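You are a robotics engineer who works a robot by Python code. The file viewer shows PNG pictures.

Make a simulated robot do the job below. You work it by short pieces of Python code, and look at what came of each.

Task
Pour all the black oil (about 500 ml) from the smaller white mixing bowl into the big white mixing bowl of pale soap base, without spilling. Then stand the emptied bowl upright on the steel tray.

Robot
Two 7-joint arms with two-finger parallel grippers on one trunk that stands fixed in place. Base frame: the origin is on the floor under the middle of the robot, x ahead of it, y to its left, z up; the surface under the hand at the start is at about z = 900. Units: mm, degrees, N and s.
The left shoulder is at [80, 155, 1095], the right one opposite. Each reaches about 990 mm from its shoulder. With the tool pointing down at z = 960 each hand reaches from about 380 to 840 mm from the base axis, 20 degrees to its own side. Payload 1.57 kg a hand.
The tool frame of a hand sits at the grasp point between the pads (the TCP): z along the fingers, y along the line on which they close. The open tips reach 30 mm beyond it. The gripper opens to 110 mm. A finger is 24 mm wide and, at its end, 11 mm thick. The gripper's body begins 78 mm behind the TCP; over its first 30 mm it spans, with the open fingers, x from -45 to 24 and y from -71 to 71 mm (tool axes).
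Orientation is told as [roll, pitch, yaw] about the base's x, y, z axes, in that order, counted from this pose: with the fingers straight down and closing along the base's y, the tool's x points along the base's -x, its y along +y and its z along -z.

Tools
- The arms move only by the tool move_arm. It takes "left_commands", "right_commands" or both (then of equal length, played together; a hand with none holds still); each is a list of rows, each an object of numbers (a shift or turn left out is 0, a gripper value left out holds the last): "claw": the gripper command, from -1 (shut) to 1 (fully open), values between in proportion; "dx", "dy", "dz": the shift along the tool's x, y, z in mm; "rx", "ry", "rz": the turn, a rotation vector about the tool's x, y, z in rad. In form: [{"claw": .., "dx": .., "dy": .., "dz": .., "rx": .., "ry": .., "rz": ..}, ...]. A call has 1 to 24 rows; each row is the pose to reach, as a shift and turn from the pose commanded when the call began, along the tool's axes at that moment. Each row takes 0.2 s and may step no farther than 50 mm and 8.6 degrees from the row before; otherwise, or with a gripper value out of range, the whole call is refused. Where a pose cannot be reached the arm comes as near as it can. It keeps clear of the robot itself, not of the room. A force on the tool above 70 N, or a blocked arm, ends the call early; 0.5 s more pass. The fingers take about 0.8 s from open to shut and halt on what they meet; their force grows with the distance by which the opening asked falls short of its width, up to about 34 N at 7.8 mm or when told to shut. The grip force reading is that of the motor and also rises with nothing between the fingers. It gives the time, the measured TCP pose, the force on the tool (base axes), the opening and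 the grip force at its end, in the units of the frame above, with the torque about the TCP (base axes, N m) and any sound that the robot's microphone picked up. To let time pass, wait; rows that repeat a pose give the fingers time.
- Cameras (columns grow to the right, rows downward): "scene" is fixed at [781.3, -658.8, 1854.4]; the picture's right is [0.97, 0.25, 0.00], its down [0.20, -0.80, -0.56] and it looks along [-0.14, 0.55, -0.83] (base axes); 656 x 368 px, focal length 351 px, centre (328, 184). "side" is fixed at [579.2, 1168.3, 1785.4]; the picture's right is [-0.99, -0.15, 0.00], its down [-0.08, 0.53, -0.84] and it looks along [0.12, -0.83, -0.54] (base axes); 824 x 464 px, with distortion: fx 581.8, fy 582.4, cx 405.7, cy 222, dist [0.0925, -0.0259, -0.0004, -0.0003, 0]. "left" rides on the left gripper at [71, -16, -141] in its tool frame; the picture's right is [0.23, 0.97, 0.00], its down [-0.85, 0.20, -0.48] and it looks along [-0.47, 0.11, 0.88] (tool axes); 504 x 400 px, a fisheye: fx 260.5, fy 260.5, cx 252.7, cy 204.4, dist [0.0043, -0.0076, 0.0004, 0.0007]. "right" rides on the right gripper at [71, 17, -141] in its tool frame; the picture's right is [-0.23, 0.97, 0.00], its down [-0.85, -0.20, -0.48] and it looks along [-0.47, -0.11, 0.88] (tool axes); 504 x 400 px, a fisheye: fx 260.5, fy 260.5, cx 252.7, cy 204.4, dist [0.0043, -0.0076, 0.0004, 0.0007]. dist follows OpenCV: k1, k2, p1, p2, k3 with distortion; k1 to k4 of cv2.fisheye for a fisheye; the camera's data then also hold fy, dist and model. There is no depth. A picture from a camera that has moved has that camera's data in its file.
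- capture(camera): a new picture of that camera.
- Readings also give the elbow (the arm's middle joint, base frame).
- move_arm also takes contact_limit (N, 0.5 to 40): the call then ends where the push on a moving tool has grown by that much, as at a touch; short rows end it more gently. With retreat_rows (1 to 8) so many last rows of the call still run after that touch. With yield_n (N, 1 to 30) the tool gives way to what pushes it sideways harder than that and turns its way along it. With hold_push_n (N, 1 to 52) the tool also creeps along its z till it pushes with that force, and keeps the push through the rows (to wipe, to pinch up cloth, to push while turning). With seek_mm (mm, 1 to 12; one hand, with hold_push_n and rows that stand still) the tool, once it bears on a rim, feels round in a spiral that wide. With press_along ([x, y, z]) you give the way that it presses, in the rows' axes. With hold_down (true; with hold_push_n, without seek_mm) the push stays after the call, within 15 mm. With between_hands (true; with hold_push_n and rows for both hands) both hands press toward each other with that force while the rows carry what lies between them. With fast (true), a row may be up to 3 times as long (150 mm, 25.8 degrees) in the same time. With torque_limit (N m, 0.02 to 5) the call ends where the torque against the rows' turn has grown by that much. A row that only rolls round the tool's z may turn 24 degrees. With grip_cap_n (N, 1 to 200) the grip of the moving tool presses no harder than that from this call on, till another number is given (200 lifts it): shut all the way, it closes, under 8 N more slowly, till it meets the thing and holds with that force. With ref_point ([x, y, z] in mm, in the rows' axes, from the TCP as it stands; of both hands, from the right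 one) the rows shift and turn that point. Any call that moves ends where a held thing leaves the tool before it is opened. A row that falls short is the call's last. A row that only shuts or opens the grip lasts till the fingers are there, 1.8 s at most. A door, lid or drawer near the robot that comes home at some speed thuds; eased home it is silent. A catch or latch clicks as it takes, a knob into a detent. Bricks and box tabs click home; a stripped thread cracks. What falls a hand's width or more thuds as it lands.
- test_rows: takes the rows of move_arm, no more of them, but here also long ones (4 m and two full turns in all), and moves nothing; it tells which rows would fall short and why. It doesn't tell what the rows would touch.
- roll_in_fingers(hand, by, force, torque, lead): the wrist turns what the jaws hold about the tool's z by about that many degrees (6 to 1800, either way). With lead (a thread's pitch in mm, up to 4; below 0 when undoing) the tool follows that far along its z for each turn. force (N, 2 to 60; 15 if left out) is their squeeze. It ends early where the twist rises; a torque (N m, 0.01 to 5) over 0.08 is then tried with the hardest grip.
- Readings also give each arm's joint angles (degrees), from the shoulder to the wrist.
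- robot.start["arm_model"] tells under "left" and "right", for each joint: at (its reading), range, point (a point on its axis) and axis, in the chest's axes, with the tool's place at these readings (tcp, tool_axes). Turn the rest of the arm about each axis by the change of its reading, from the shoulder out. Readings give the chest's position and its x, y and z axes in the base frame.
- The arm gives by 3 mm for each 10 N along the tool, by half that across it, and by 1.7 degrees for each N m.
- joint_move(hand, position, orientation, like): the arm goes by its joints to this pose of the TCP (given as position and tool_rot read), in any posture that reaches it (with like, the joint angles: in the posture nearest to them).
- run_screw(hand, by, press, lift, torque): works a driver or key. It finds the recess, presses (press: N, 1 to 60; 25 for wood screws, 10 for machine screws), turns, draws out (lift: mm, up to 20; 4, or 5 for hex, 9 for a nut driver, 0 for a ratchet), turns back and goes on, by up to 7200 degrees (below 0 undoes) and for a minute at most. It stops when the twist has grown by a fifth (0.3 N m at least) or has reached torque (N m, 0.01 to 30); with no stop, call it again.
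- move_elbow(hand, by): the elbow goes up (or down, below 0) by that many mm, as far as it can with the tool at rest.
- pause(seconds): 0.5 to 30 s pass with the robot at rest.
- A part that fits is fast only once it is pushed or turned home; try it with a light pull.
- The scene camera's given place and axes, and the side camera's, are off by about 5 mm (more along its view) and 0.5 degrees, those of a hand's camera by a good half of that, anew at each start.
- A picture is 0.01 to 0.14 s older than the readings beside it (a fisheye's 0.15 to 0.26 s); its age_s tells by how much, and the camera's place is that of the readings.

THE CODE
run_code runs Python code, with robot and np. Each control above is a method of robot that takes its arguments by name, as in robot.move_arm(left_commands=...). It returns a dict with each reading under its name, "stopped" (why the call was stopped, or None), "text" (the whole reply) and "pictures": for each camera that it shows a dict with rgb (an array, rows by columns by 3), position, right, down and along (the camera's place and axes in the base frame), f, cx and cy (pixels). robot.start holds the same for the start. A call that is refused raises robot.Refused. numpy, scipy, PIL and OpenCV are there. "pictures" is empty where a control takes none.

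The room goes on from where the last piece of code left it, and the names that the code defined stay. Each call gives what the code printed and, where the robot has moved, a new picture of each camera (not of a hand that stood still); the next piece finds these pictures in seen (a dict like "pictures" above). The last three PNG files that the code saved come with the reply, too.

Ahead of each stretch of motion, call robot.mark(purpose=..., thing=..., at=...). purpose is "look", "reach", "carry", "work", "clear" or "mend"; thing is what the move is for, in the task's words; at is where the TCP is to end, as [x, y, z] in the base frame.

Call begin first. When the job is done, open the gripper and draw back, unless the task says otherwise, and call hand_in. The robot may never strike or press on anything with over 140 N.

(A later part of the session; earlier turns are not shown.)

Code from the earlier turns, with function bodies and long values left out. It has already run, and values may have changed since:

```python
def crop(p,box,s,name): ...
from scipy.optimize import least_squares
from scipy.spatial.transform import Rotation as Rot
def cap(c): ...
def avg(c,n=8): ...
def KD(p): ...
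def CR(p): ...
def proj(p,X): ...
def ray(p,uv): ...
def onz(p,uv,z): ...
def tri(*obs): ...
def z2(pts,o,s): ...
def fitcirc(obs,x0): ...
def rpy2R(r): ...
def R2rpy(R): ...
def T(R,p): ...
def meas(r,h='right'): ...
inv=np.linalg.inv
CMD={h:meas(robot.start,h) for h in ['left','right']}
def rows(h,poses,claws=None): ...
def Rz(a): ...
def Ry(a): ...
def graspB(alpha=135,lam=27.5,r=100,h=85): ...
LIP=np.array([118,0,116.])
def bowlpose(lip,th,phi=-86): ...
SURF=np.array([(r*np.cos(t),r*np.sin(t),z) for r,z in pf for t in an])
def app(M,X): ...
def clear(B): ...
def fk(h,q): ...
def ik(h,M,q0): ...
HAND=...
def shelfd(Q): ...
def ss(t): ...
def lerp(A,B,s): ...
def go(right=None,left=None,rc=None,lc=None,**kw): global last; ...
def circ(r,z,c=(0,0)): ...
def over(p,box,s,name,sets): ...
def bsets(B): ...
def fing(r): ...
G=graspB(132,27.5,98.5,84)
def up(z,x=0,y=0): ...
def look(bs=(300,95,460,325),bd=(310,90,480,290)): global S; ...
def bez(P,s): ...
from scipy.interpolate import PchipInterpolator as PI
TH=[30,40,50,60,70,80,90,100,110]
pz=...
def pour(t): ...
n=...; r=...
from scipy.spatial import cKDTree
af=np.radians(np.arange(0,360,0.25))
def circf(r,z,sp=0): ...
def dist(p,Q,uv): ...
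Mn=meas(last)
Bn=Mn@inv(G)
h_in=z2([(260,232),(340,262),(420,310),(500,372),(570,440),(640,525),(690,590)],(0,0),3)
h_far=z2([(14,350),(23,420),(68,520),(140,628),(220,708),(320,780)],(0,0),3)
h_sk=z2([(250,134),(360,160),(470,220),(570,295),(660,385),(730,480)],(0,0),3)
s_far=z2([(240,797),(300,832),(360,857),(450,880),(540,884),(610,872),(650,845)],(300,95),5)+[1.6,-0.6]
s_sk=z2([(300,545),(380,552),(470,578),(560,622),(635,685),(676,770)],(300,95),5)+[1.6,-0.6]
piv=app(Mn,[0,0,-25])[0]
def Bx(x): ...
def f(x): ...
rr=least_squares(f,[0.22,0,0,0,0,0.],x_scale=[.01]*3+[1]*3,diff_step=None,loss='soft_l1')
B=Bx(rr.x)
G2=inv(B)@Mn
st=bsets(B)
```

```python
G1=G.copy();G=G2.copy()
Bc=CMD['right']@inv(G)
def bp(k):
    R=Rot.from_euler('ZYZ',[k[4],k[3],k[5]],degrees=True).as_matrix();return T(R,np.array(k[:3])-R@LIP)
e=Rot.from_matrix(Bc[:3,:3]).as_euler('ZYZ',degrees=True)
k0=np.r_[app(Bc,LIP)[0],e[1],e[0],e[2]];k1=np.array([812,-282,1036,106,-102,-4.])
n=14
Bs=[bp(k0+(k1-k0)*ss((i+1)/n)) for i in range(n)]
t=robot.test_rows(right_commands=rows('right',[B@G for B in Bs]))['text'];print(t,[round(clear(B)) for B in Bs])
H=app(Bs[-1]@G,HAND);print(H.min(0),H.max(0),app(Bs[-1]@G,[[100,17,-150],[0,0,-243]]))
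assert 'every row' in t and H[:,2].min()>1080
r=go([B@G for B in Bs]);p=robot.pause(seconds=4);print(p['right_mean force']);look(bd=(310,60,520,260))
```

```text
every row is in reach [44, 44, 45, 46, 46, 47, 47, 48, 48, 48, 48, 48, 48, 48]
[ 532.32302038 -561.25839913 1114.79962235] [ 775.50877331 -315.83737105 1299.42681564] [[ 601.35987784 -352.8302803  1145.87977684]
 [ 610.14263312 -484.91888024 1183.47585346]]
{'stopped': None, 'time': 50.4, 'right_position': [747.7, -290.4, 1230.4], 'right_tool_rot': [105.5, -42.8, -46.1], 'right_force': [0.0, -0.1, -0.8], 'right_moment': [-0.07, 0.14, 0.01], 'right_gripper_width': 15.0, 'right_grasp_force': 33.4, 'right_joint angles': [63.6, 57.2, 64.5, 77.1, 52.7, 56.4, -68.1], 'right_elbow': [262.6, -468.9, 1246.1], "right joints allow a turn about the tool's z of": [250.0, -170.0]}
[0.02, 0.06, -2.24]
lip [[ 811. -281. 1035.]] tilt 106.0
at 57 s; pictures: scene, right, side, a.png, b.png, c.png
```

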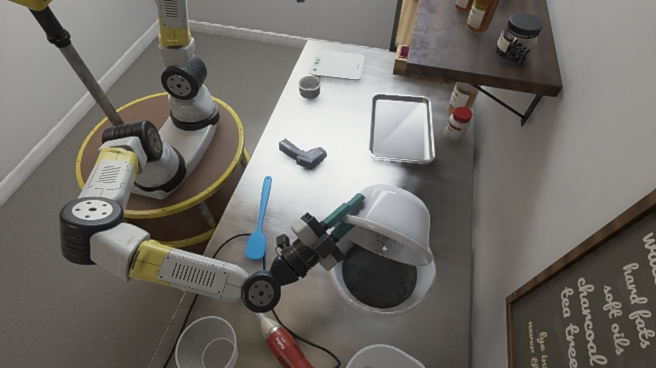

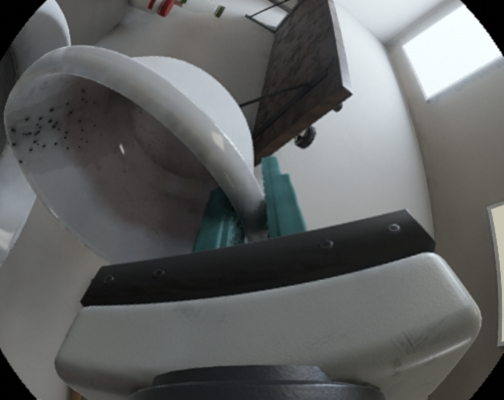

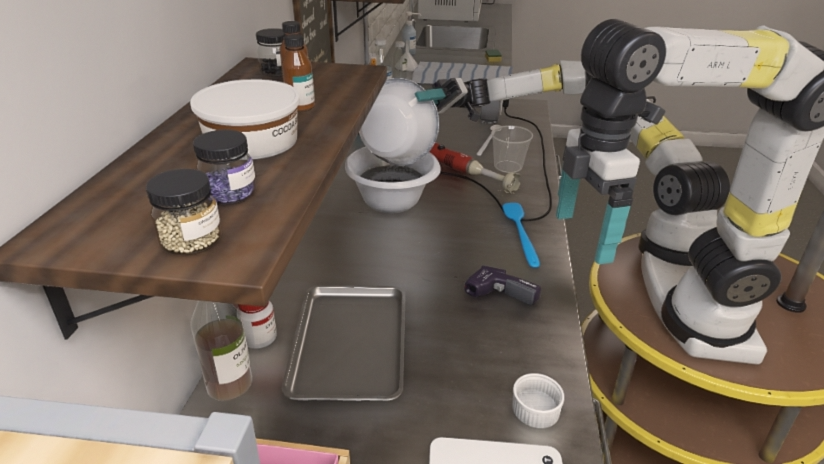

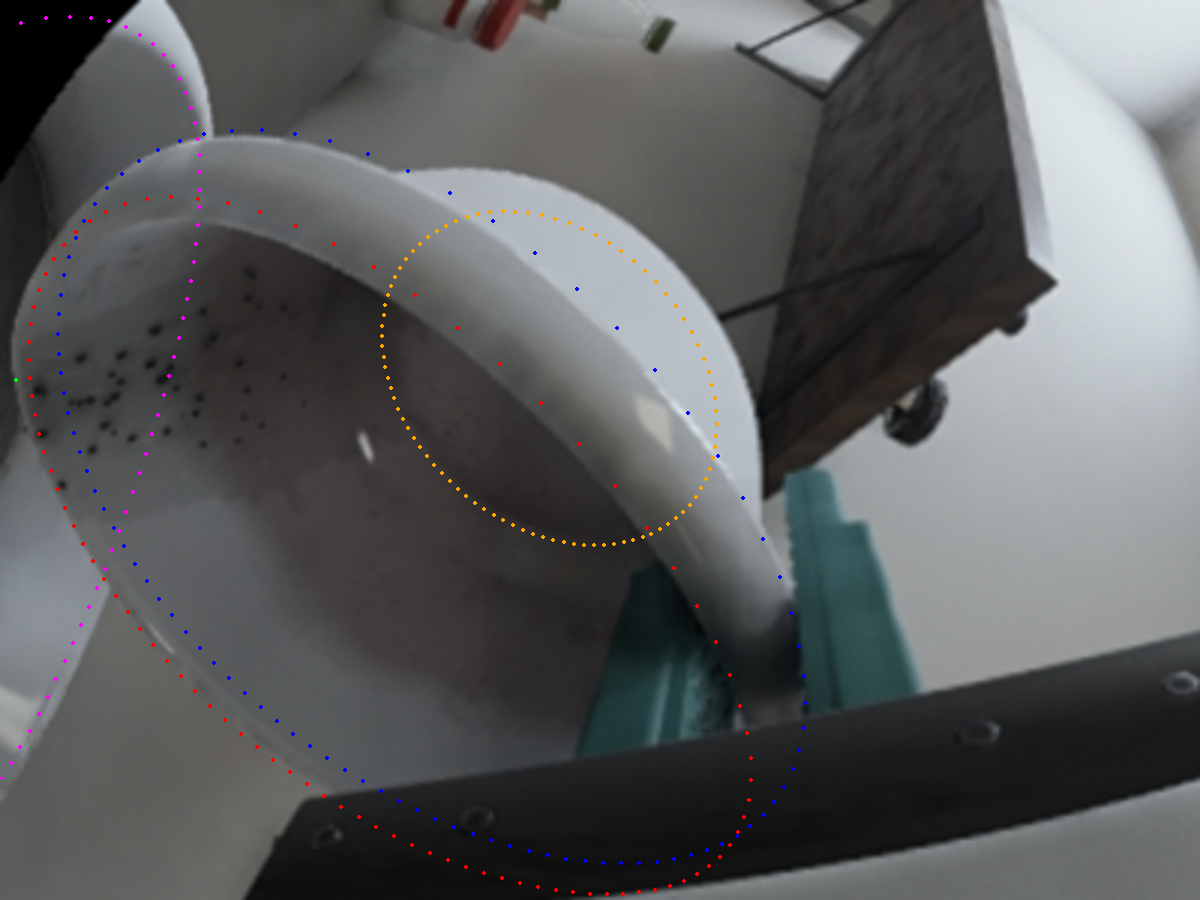

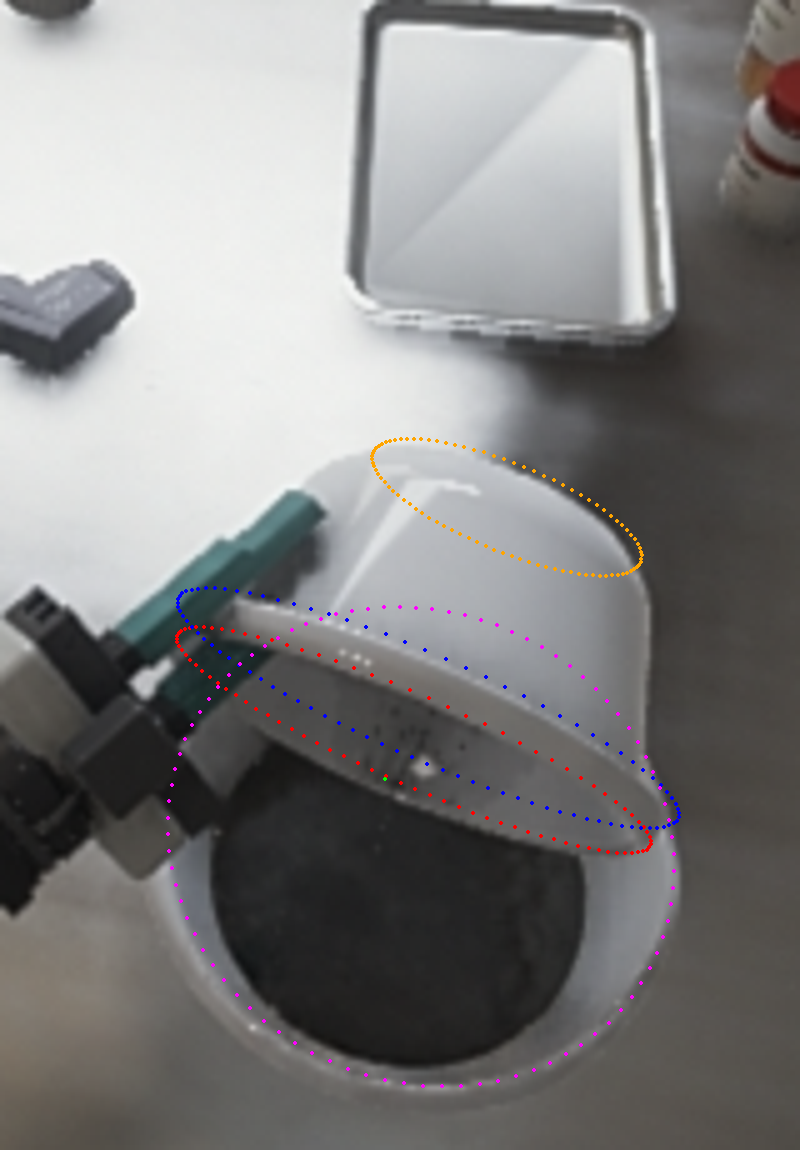

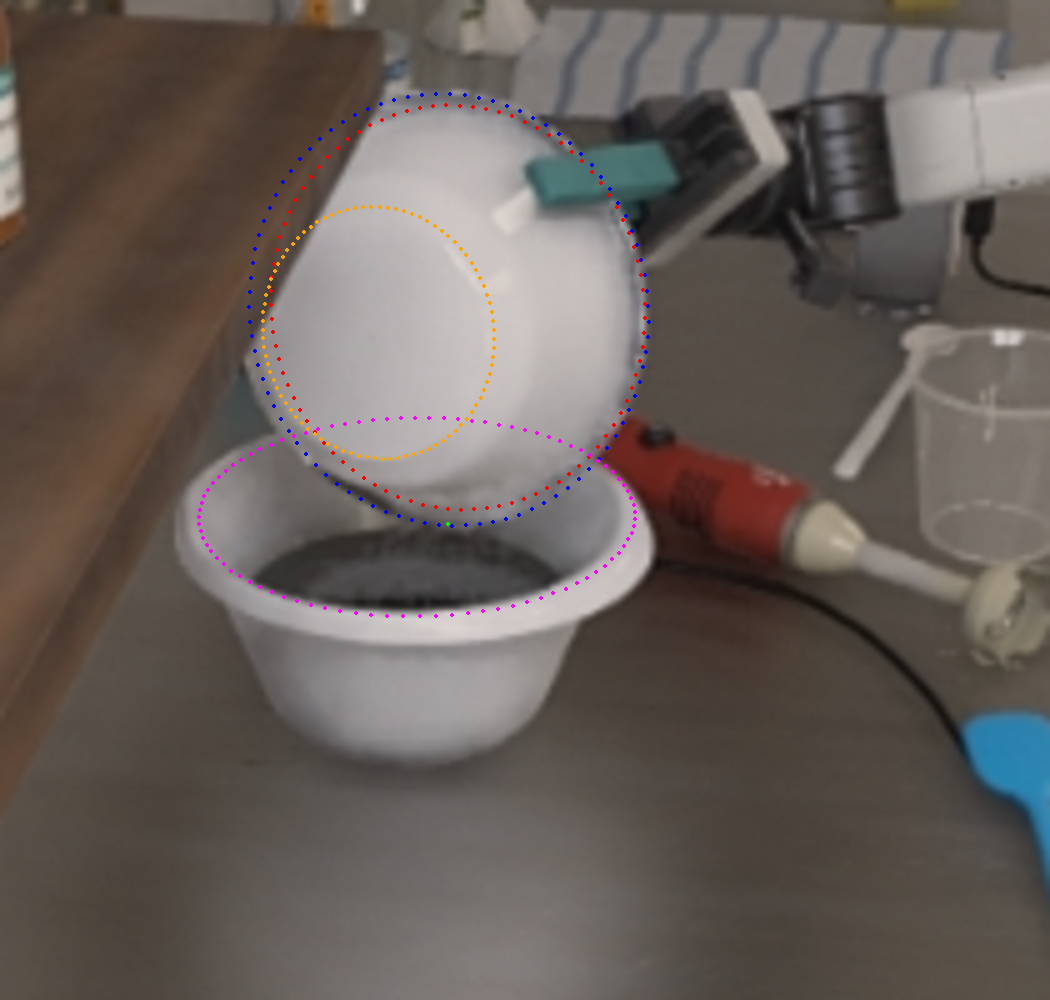

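```python
p=robot.pause(seconds=4);print(p['right_mean force'])
crop(cap('right'),(0,30,280,270),4,'a.png')
TRAY=np.array([824,284.])
def lipfor(c,z,phi): return list(np.r_[c,z]+Rz(phi)@LIP)
def plan(phiT):
    K=np.array([k1,[815,-288,1068,80,-97,-3],[815,-288,1112,50,-88,-1],[818,-255,1155,20,-78,0],[835,-130,1150,3,-66,0],lipfor([795,170],990,(-66+2*phiT)/3)+[0,(-66+2*phiT)/3,0],lipfor(TRAY,940,phiT)+[0,phiT,0]])
    from scipy.interpolate import CubicSpline
    sp=PI([0,1,2,3,4,5.2,6.2],K);n=40
    t=(np.arange(n)+1)/n; v=np.minimum(1,np.minimum(t-0.5/n,1-t+0.5/n)/0.18); s=np.cumsum(v)/v.sum()
    return [bp(k) for k in sp(6.2*s)]
Bs=plan(-38)
print([round(clear(B)) for B in Bs]);print([round(shelfd(app(B@G,HAND))) for B in Bs])
print(robot.test_rows(right_commands=rows('right',[B@G for B in Bs[1::2]]+[up(-45)@Bs[-1]@G]))['text'])
q=np.array(last['right_joint angles'])
for B in Bs[3::4]:
    q,e=ik('right',B@G,q);print((B@G)[:3,3].round(),q.round(),fk('right',q)[1][[3,5]].round().tolist())
```

```text
[0.05, -0.02, -1.86]
[48, 49, 50, 52, 54, 58, 61, 59, 57, 54, 52, 50, 48, 45, 43, 42, 42, 41, 38, 33, 31, 37, 50, 66, 85, 108, 135, 162, 184, 207, 229, 250, 270, 288, 302, 313, 322, 328, 332, 333]
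[346, 343, 337, 329, 319, 303, 283, 261, 239, 218, 198, 181, 168, 159, 153, 151, 154, 138, 126, 115, 102, 94, 97, 106, 112, 119, 127, 132, 131, 130, 129, 126, 121, 115, 111, 108, 106, 105, 105, 104]
every row is in reach
[ 753. -276. 1238.] [ 61.  55.  62.  75.  50.  56. -65.] [[271.0, -456.0, 1263.0], [616.0, -475.0, 1210.0]]
[ 760. -229. 1251.] [ 53.  46.  56.  71.  40.  57. -58.] [[286.0, -411.0, 1312.0], [634.0, -434.0, 1285.0]]
[ 752. -169. 1248.] [ 41.  39.  47.  67.  24.  60. -53.] [[299.0, -352.0, 1357.0], [649.0, -358.0, 1360.0]]
[ 729. -123. 1224.] [ 30.  33.  41.  69.   7.  62. -52.] [[297.0, -299.0, 1391.0], [645.0, -265.0, 1403.0]]
[ 704.  -80. 1182.] [ 19.  28.  36.  79. -11.  57. -50.] [[288.0, -255.0, 1415.0], [624.0, -161.0, 1396.0]]
[ 692.   -2. 1132.] [  6.  29.  31.  85. -26.  51. -43.] [[302.0, -208.0, 1416.0], [606.0, -46.0, 1355.0]]
[ 687.   95. 1103.] [ -4.  36.  32.  83. -32.  50. -44.] [[334.0, -165.0, 1396.0], [604.0, 45.0, 1326.0]]
[ 697.  191. 1066.] [-12.  47.  32.  73. -35.  51. -49.] [[376.0, -111.0, 1352.0], [623.0, 129.0, 1289.0]]
[ 715.  252. 1035.] [-17.  57.  33.  60. -36.  54. -54.] [[403.0, -64.0, 1302.0], [648.0, 183.0, 1258.0]]
[ 723.  270. 1023.] [-19.  60.  33.  54. -37.  56. -57.] [[410.0, -46.0, 1281.0], [658.0, 199.0, 1246.0]]
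at 62 s; pictures: scene, side, a.png
```

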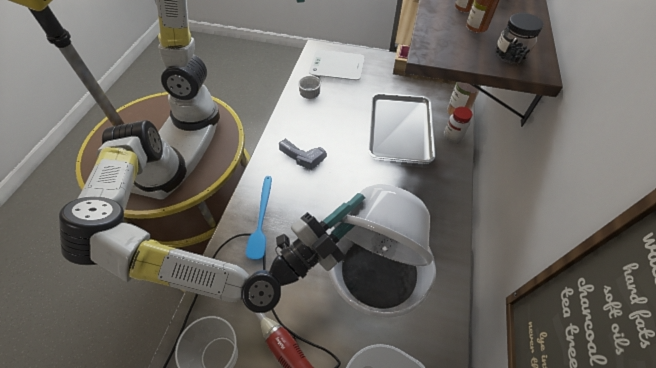

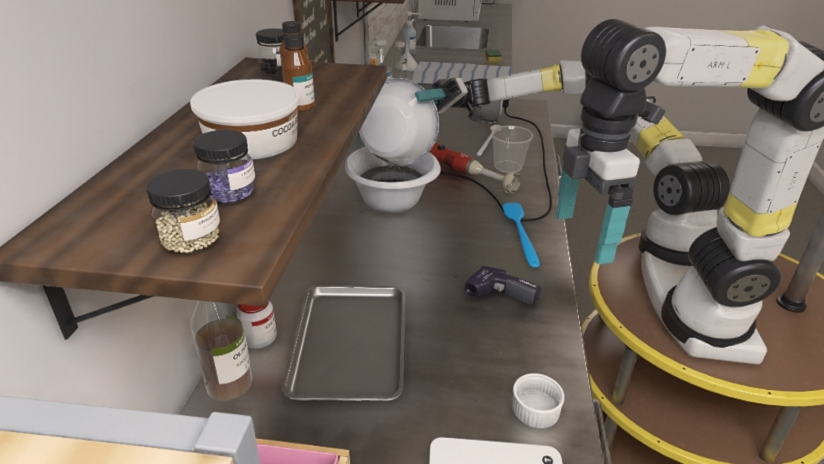

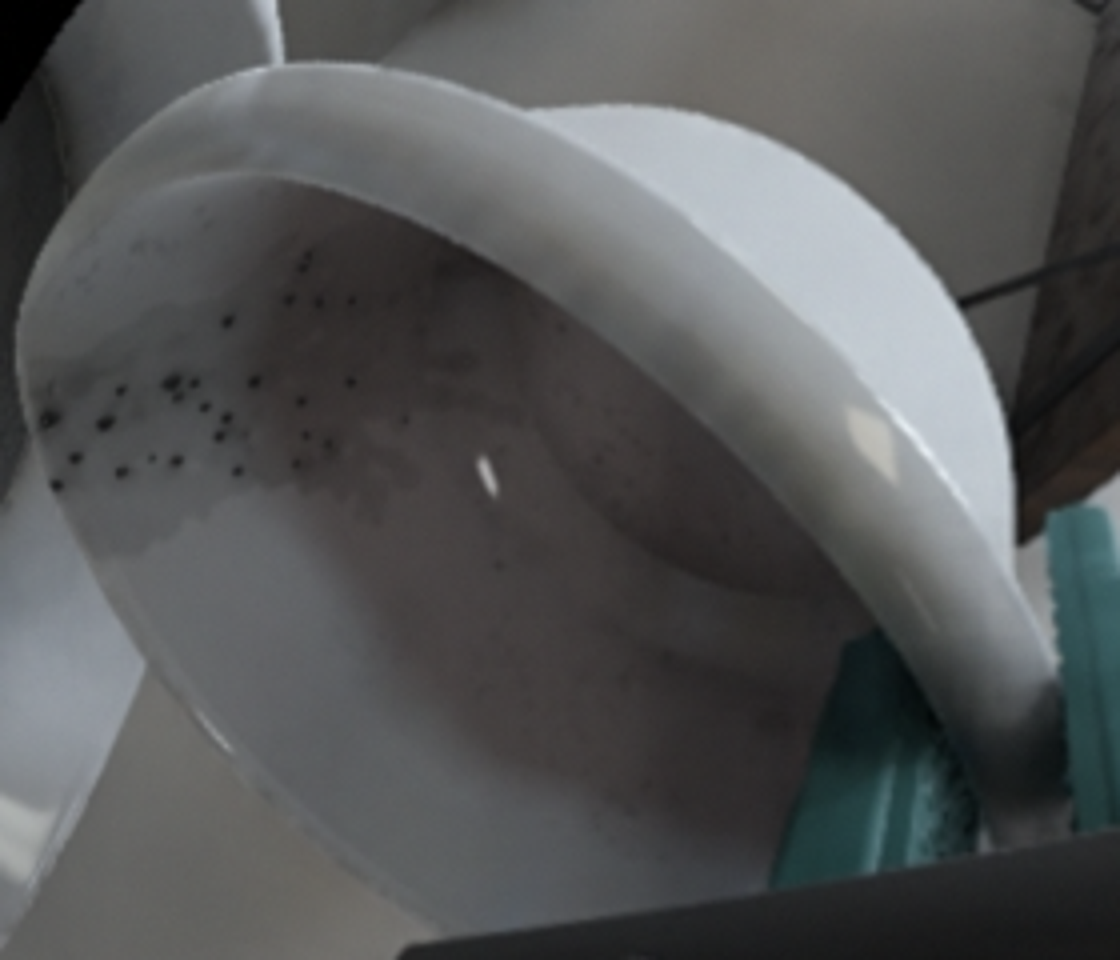

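```python
phiT=-36
K=np.array([k1,[815,-288,1068,80,-97,-3],[815,-288,1112,50,-88,-1],[818,-255,1155,20,-78,0],[835,-130,1152,3,-66,0],lipfor([795,170],990,-46)+[0,-46,0],lipfor(TRAY,932,phiT)+[0,phiT,0]])
sp=PI([0,1,2,3,4,5.2,6.2],K)
robot.mark(purpose='carry',thing='emptied smaller white mixing bowl, to the steel tray',at=(T(Rz(phiT),[*TRAY,902])@G)[:3,3].round().tolist())
n=22
r=go([bp(sp(3*ss((i+1)/n)))@G for i in range(n)])
assert not r['stopped'] and r['right_gripper_width']>10
n=18
r=go([bp(sp(3+3.2*ss((i+1)/n)))@G for i in range(n)])
look(bs=(320,50,480,190),bd=(250,200,460,420))
```

```text
{'stopped': None, 'time': 66.6, 'right_position': [705.1, -85.0, 1189.4], 'right_tool_rot': [-7.6, -28.5, 63.1], 'right_force': [0.5, 0.3, -2.3], 'right_moment': [0.11, 0.16, 0.0], 'right_gripper_width': 15.0, 'right_grasp_force': 33.8, 'right_joint angles': [20.1, 27.0, 35.3, 78.5, -7.0, 57.0, -50.9], 'right_elbow': [281.5, -257.2, 1416.8], "right joints allow a turn about the tool's z of": [240.0, -150.0]}
{'stopped': None, 'time': 71.4, 'right_position': [723.8, 267.5, 1015.9], 'right_tool_rot': [-20.2, -12.1, 109.3], 'right_force': [0.1, -0.8, -1.3], 'right_moment': [-0.07, 0.2, 0.03], 'right_gripper_width': 15.0, 'right_grasp_force': 33.4, 'right_joint angles': [-18.7, 59.2, 31.9, 56.8, -35.1, 53.9, -58.8], 'right_elbow': [408.5, -52.3, 1284.9], "right joints allow a turn about the tool's z of": [260.0, -120.0]}
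lip [[ 919.  215. 1049.]] tilt 0.1
at 71 s; pictures: scene, right, side, a.png, b.png, c.png
```

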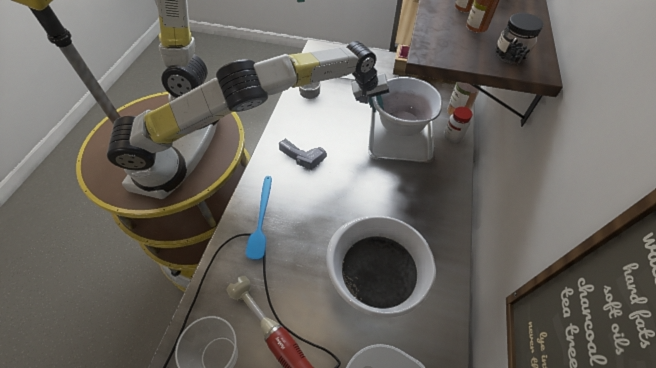

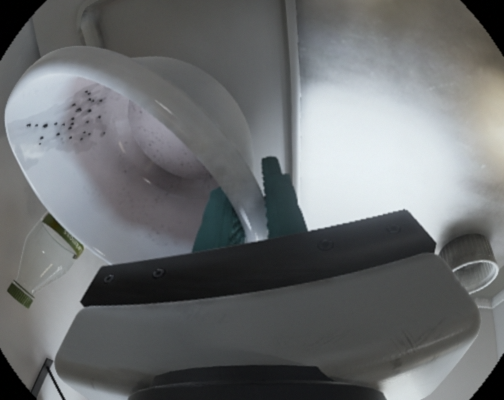

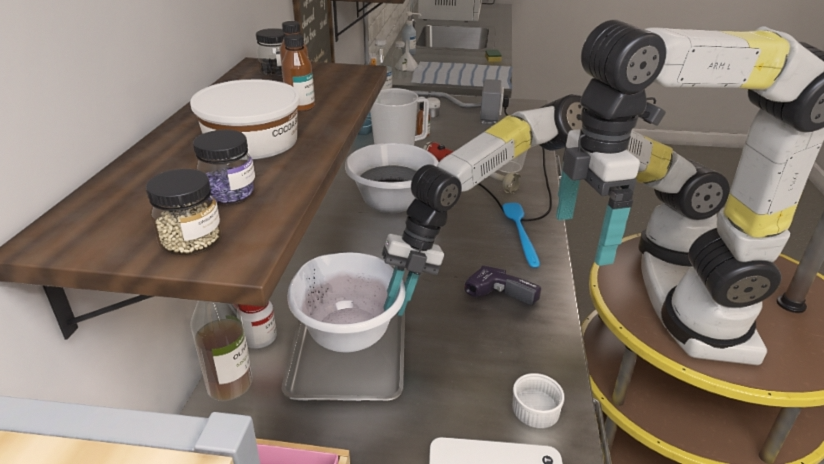

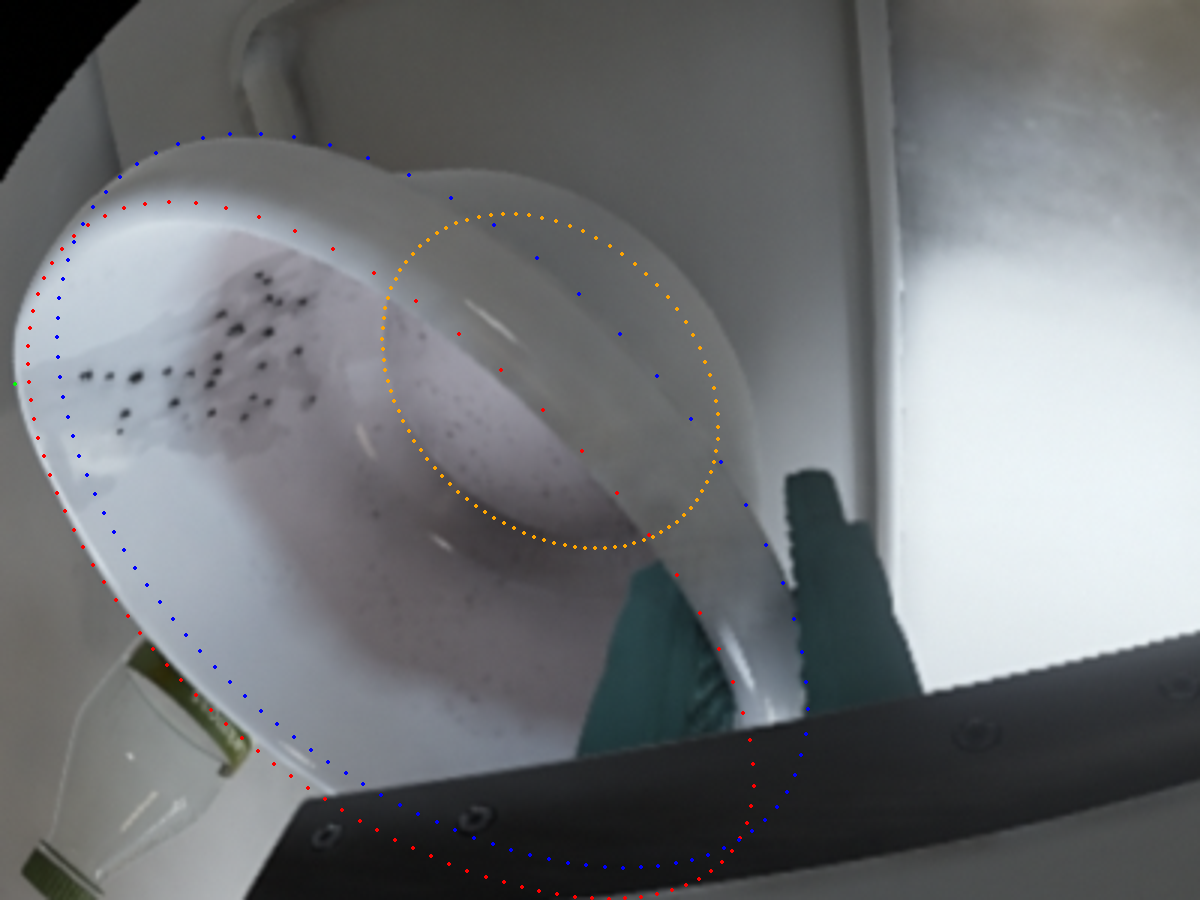

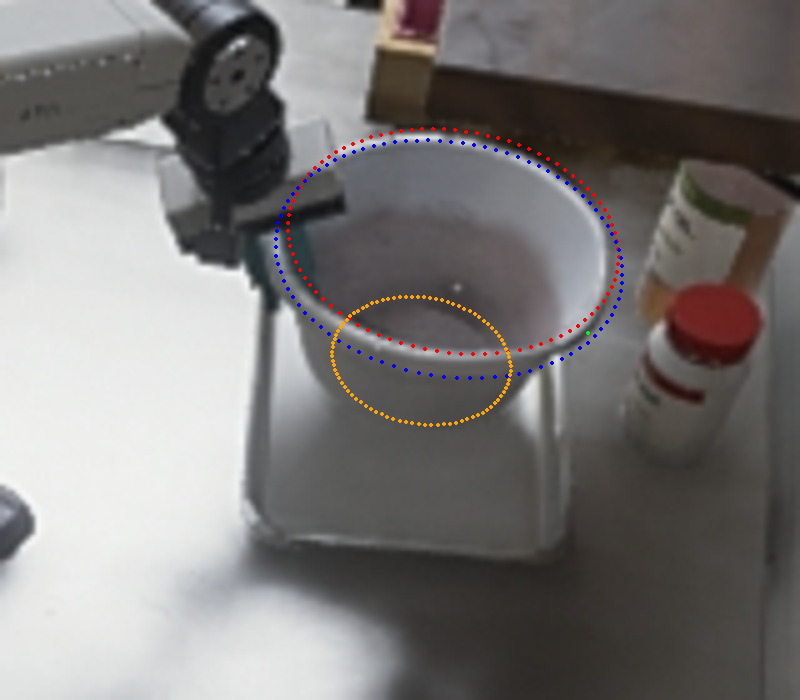

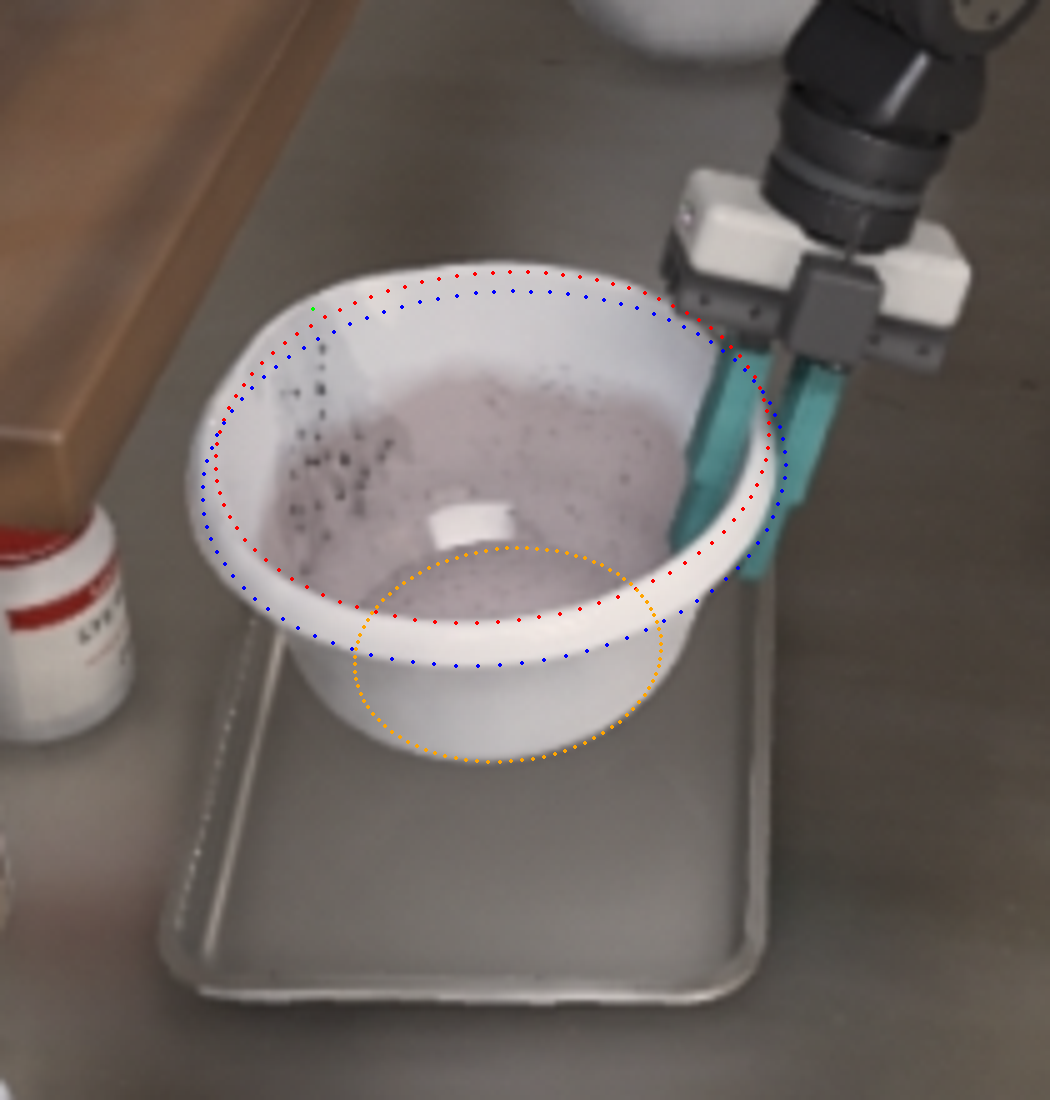

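```python
M0=CMD['right'].copy()
ds=[4,9,14,19,23,26,28,29.5,31,32.5,34,35]
r=go([up(-d)@M0 for d in ds],contact_limit=3)
print(r['text'])
look(bs=(320,50,480,190),bd=(250,200,460,420))
```

```text
{'stopped': "stopped in row 10 (right hand): the force on the tool changed by as much as was asked; the commanded pose now lies on the row's line, as far along as the tool got", 'time': 74.0, 'right_position': [723.7, 265.9, 989.3], 'right_tool_rot': [-20.5, -12.3, 109.8], 'right_force': [0.4, -0.1, -2.5], 'right_moment': [-0.02, 0.14, -0.01], 'right_gripper_width': 14.9, 'right_grasp_force': 34.1, 'right_joint angles': [-17.9, 60.4, 31.3, 59.3, -35.7, 50.0, -58.7], 'right_elbow': [412.1, -54.4, 1280.0], "right joints allow a turn about the tool's z of": [270.0, -120.0]}
time: 74.0
left_position: [418.7, 408.3, 1321.4]
left_tool_rot: [-0.2, 0.0, 22.0]
left_force: [-0.1, -0.2, -0.6]
left_moment: [-0.01, -0.02, 0.02]
left_gripper_width: 110.1
left_grasp_force: 0.1
left_joint angles: [11.8, 1.0, -16.3, 76.3, -7.6, 98.1, -7.4]
left_elbow: [120.7, 233.9, 1477.0]
right_position: [723.7, 265.9, 989.3]
right_tool_rot: [-20.5, -12.3, 109.8]
right_force: [0.4, -0.1, -2.5]
right_moment: [-0.02, 0.14, -0.01]
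right_gripper_width: 14.9
right_grasp_force: 34.1
right_joint angles: [-17.9, 60.4, 31.3, 59.3, -35.7, 50.0, -58.7]
right_elbow: [412.1, -54.4, 1280.0]
right joints allow a turn about the tool's z of: [270.0, -120.0]
chest position: [83.4, 1.6, 1094.9]
chest axes: [[1.0, 0.0, -0.0033], [0.0, 1.0, -0.0013], [0.0033, 0.0013, 1.0]]
stopped in row 10 (right hand): the force on the tool changed by as much as was asked; the commanded pose now lies on the row's line, as far along as the tool got
lip [[ 920.  215. 1023.]] tilt 0.4
at 74 s; pictures: scene, right, side, a.png, b.png, c.png
```

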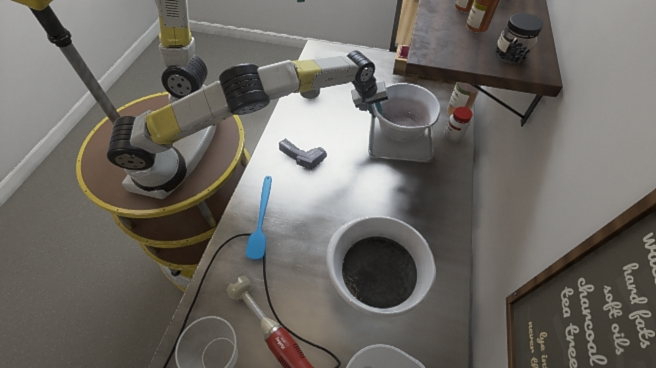

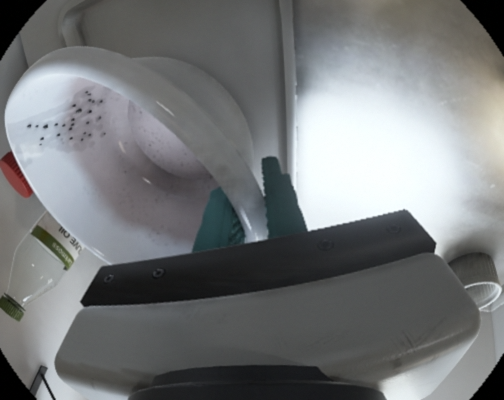

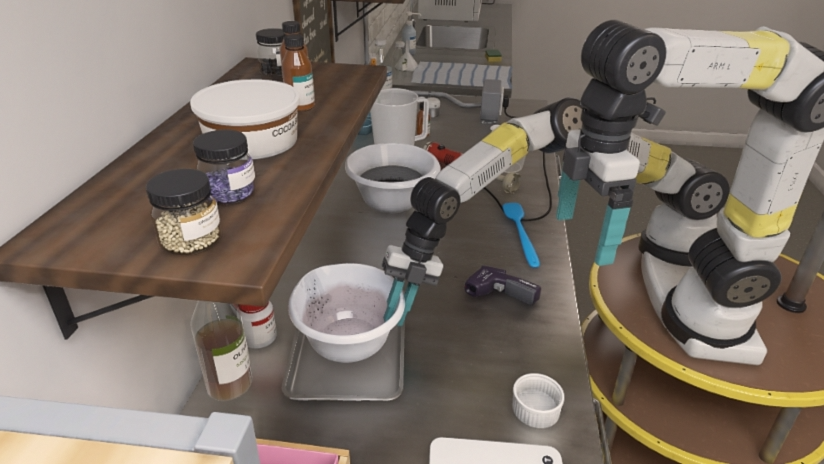

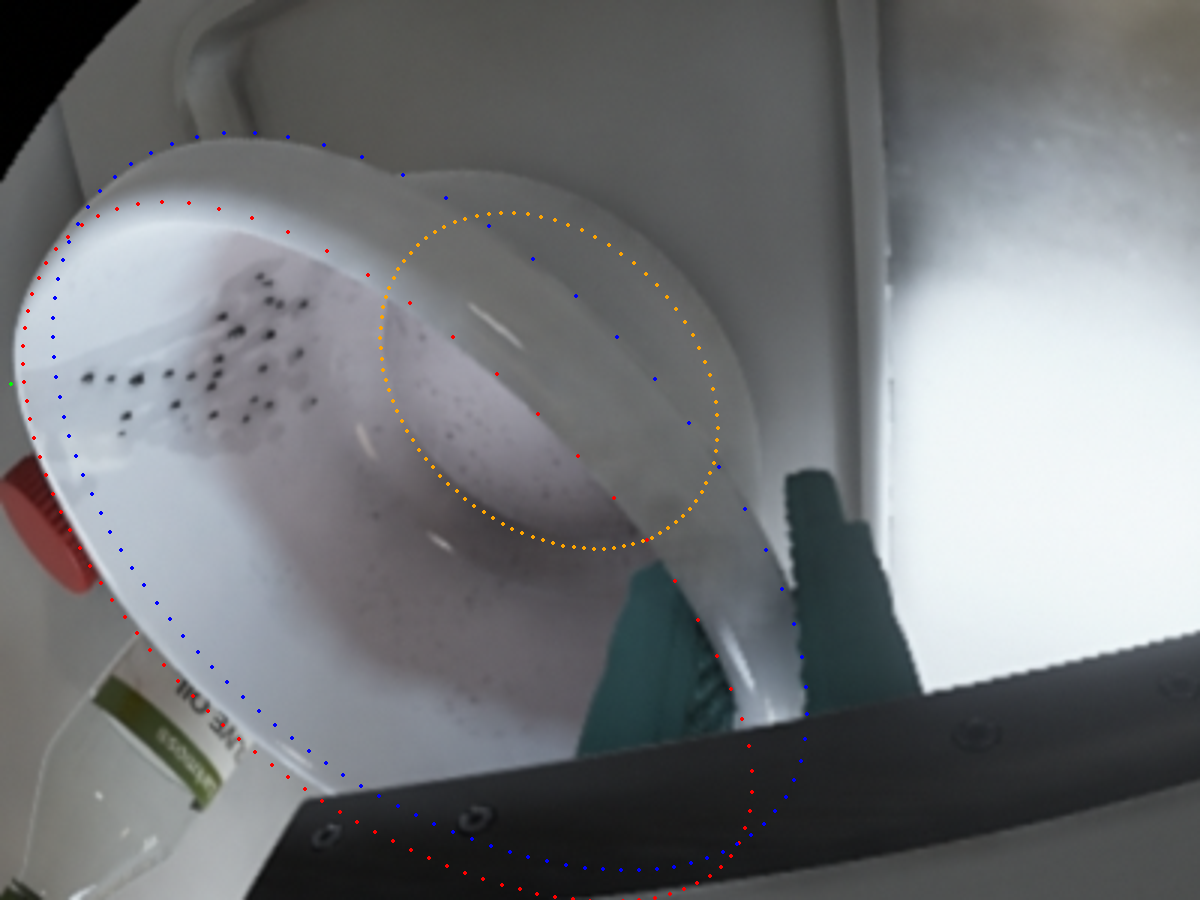

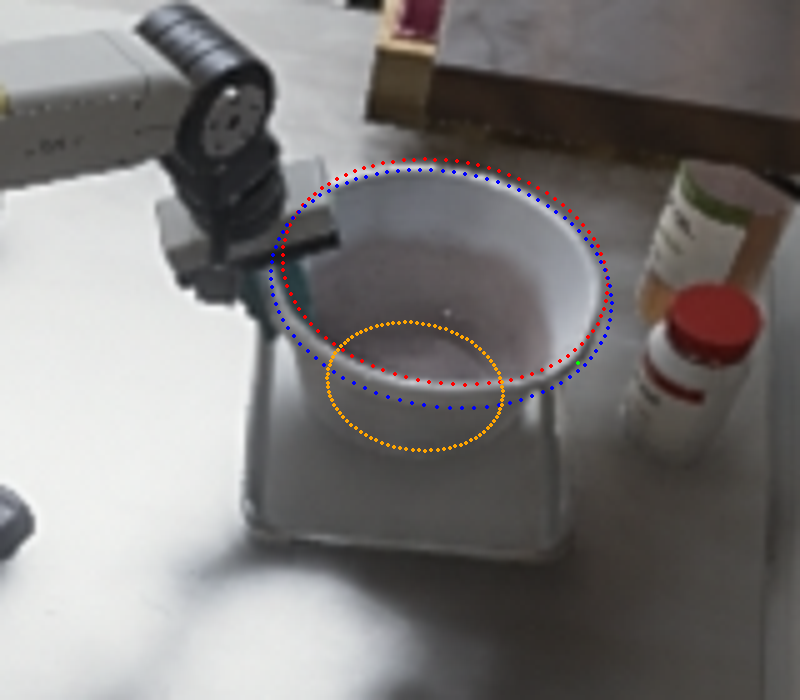

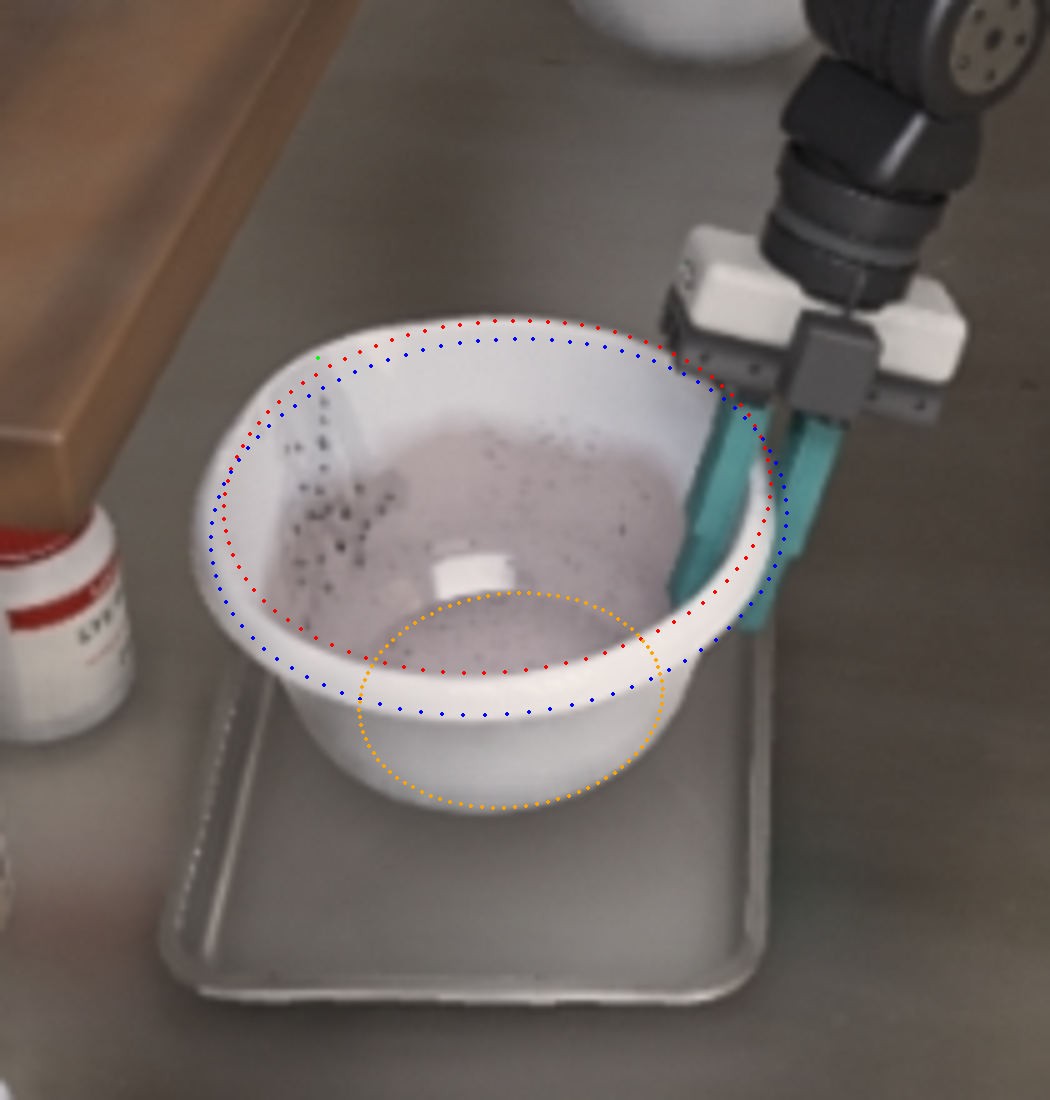

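```python
M0=CMD['right'].copy()
r=go([up(-d)@M0 for d in [1.5,2.8,3.8,3.8,3.8]])
```

```text
{'stopped': None, 'time': 75.0, 'right_position': [724.0, 267.0, 986.5], 'right_tool_rot': [-20.9, -12.1, 109.9], 'right_force': [0.1, -0.8, 3.7], 'right_mean force': [-0.41, -0.93, 4.57], 'right_moment': [0.19, -0.04, -0.01], 'right_gripper_width': 14.9, 'right_grasp_force': 34.3, 'right_joint angles': [-18.1, 60.3, 31.0, 59.6, -36.0, 49.5, -58.4], 'right_elbow': [417.0, -51.8, 1277.8], "right joints allow a turn about the tool's z of": [270.0, -120.0]}
at 75 s; pictures: scene, side
```

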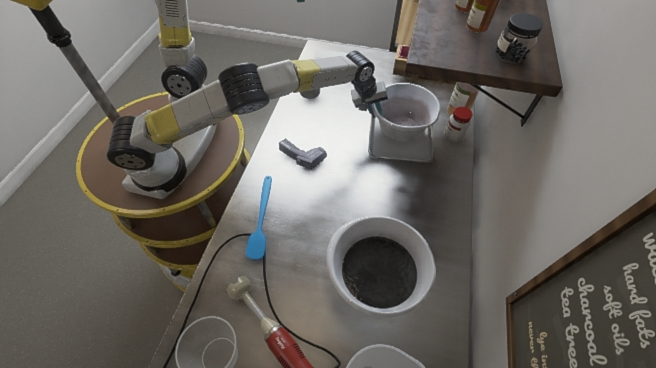

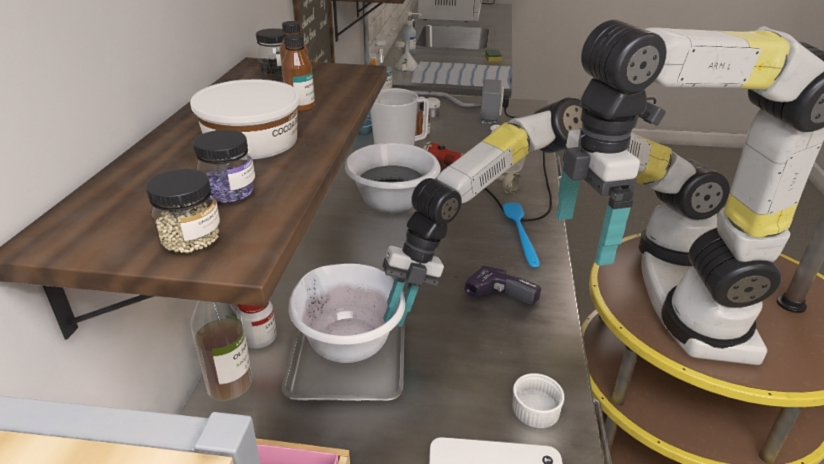

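```python
M0=CMD['right'].copy()
p0=M0[:3,3];zt=M0[:3,2]
END=np.array([600,130,1150.])
n=14
Ps=[bez([p0,p0-90*zt,p0-150*zt,END],ss((i+1)/n)) for i in range(n)]
Ms=[M0]*4+[T(Rz(-20*ss((i-4)/(n-5)))@M0[:3,:3],p) for i,p in enumerate(Ps)]
print([round(shelfd(app(M,HAND))) for M in Ms])
Bf=meas(last)@inv(G);Q=cKDTree(app(Bf,SURF))
F=np.array([(x,y,z) for x in(-12,0,12) for y in(-29,29) for z in range(-60,31,5)])
print([round(Q.query(app(M,F))[0].min()) for M in Ms])
assert min(shelfd(app(M,HAND)) for M in Ms)>50
robot.mark(purpose='clear',thing='emptied smaller white mixing bowl',at=END.tolist())
r=go(Ms,rc=[0.05]*11+[0.2,0.4,0.6,0.8,1,1,1])
S={c:avg(c,3) for c in ['scene','side','right']}
crop(S['scene'],(290,60,490,368),4,'a.png');crop(S['side'],(240,110,500,420),4,'b.png')
```

```text
[127, 127, 127, 127, 125, 120, 115, 110, 110, 116, 121, 132, 145, 149, 157, 166, 173, 176]
[22, 22, 22, 22, 22, 22, 22, 22, 22, 32, 50, 71, 93, 114, 134, 152, 164, 169]
{'stopped': None, 'time': 80.0, 'right_position': [599.6, 132.8, 1149.4], 'right_tool_rot': [-20.5, -12.0, 89.5], 'right_force': [0.0, 0.0, -0.2], 'right_moment': [0.01, -0.01, -0.03], 'right_gripper_width': 109.5, 'right_grasp_force': 0.0, 'right_joint angles': [-11.5, 24.1, 29.1, 93.1, -28.6, 50.1, -36.8], 'right_elbow': [264.1, -154.7, 1443.6], "right joints allow a turn about the tool's z of": [270.0, -150.0]}
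at 80 s; pictures: scene, right, side, a.png, b.png
```

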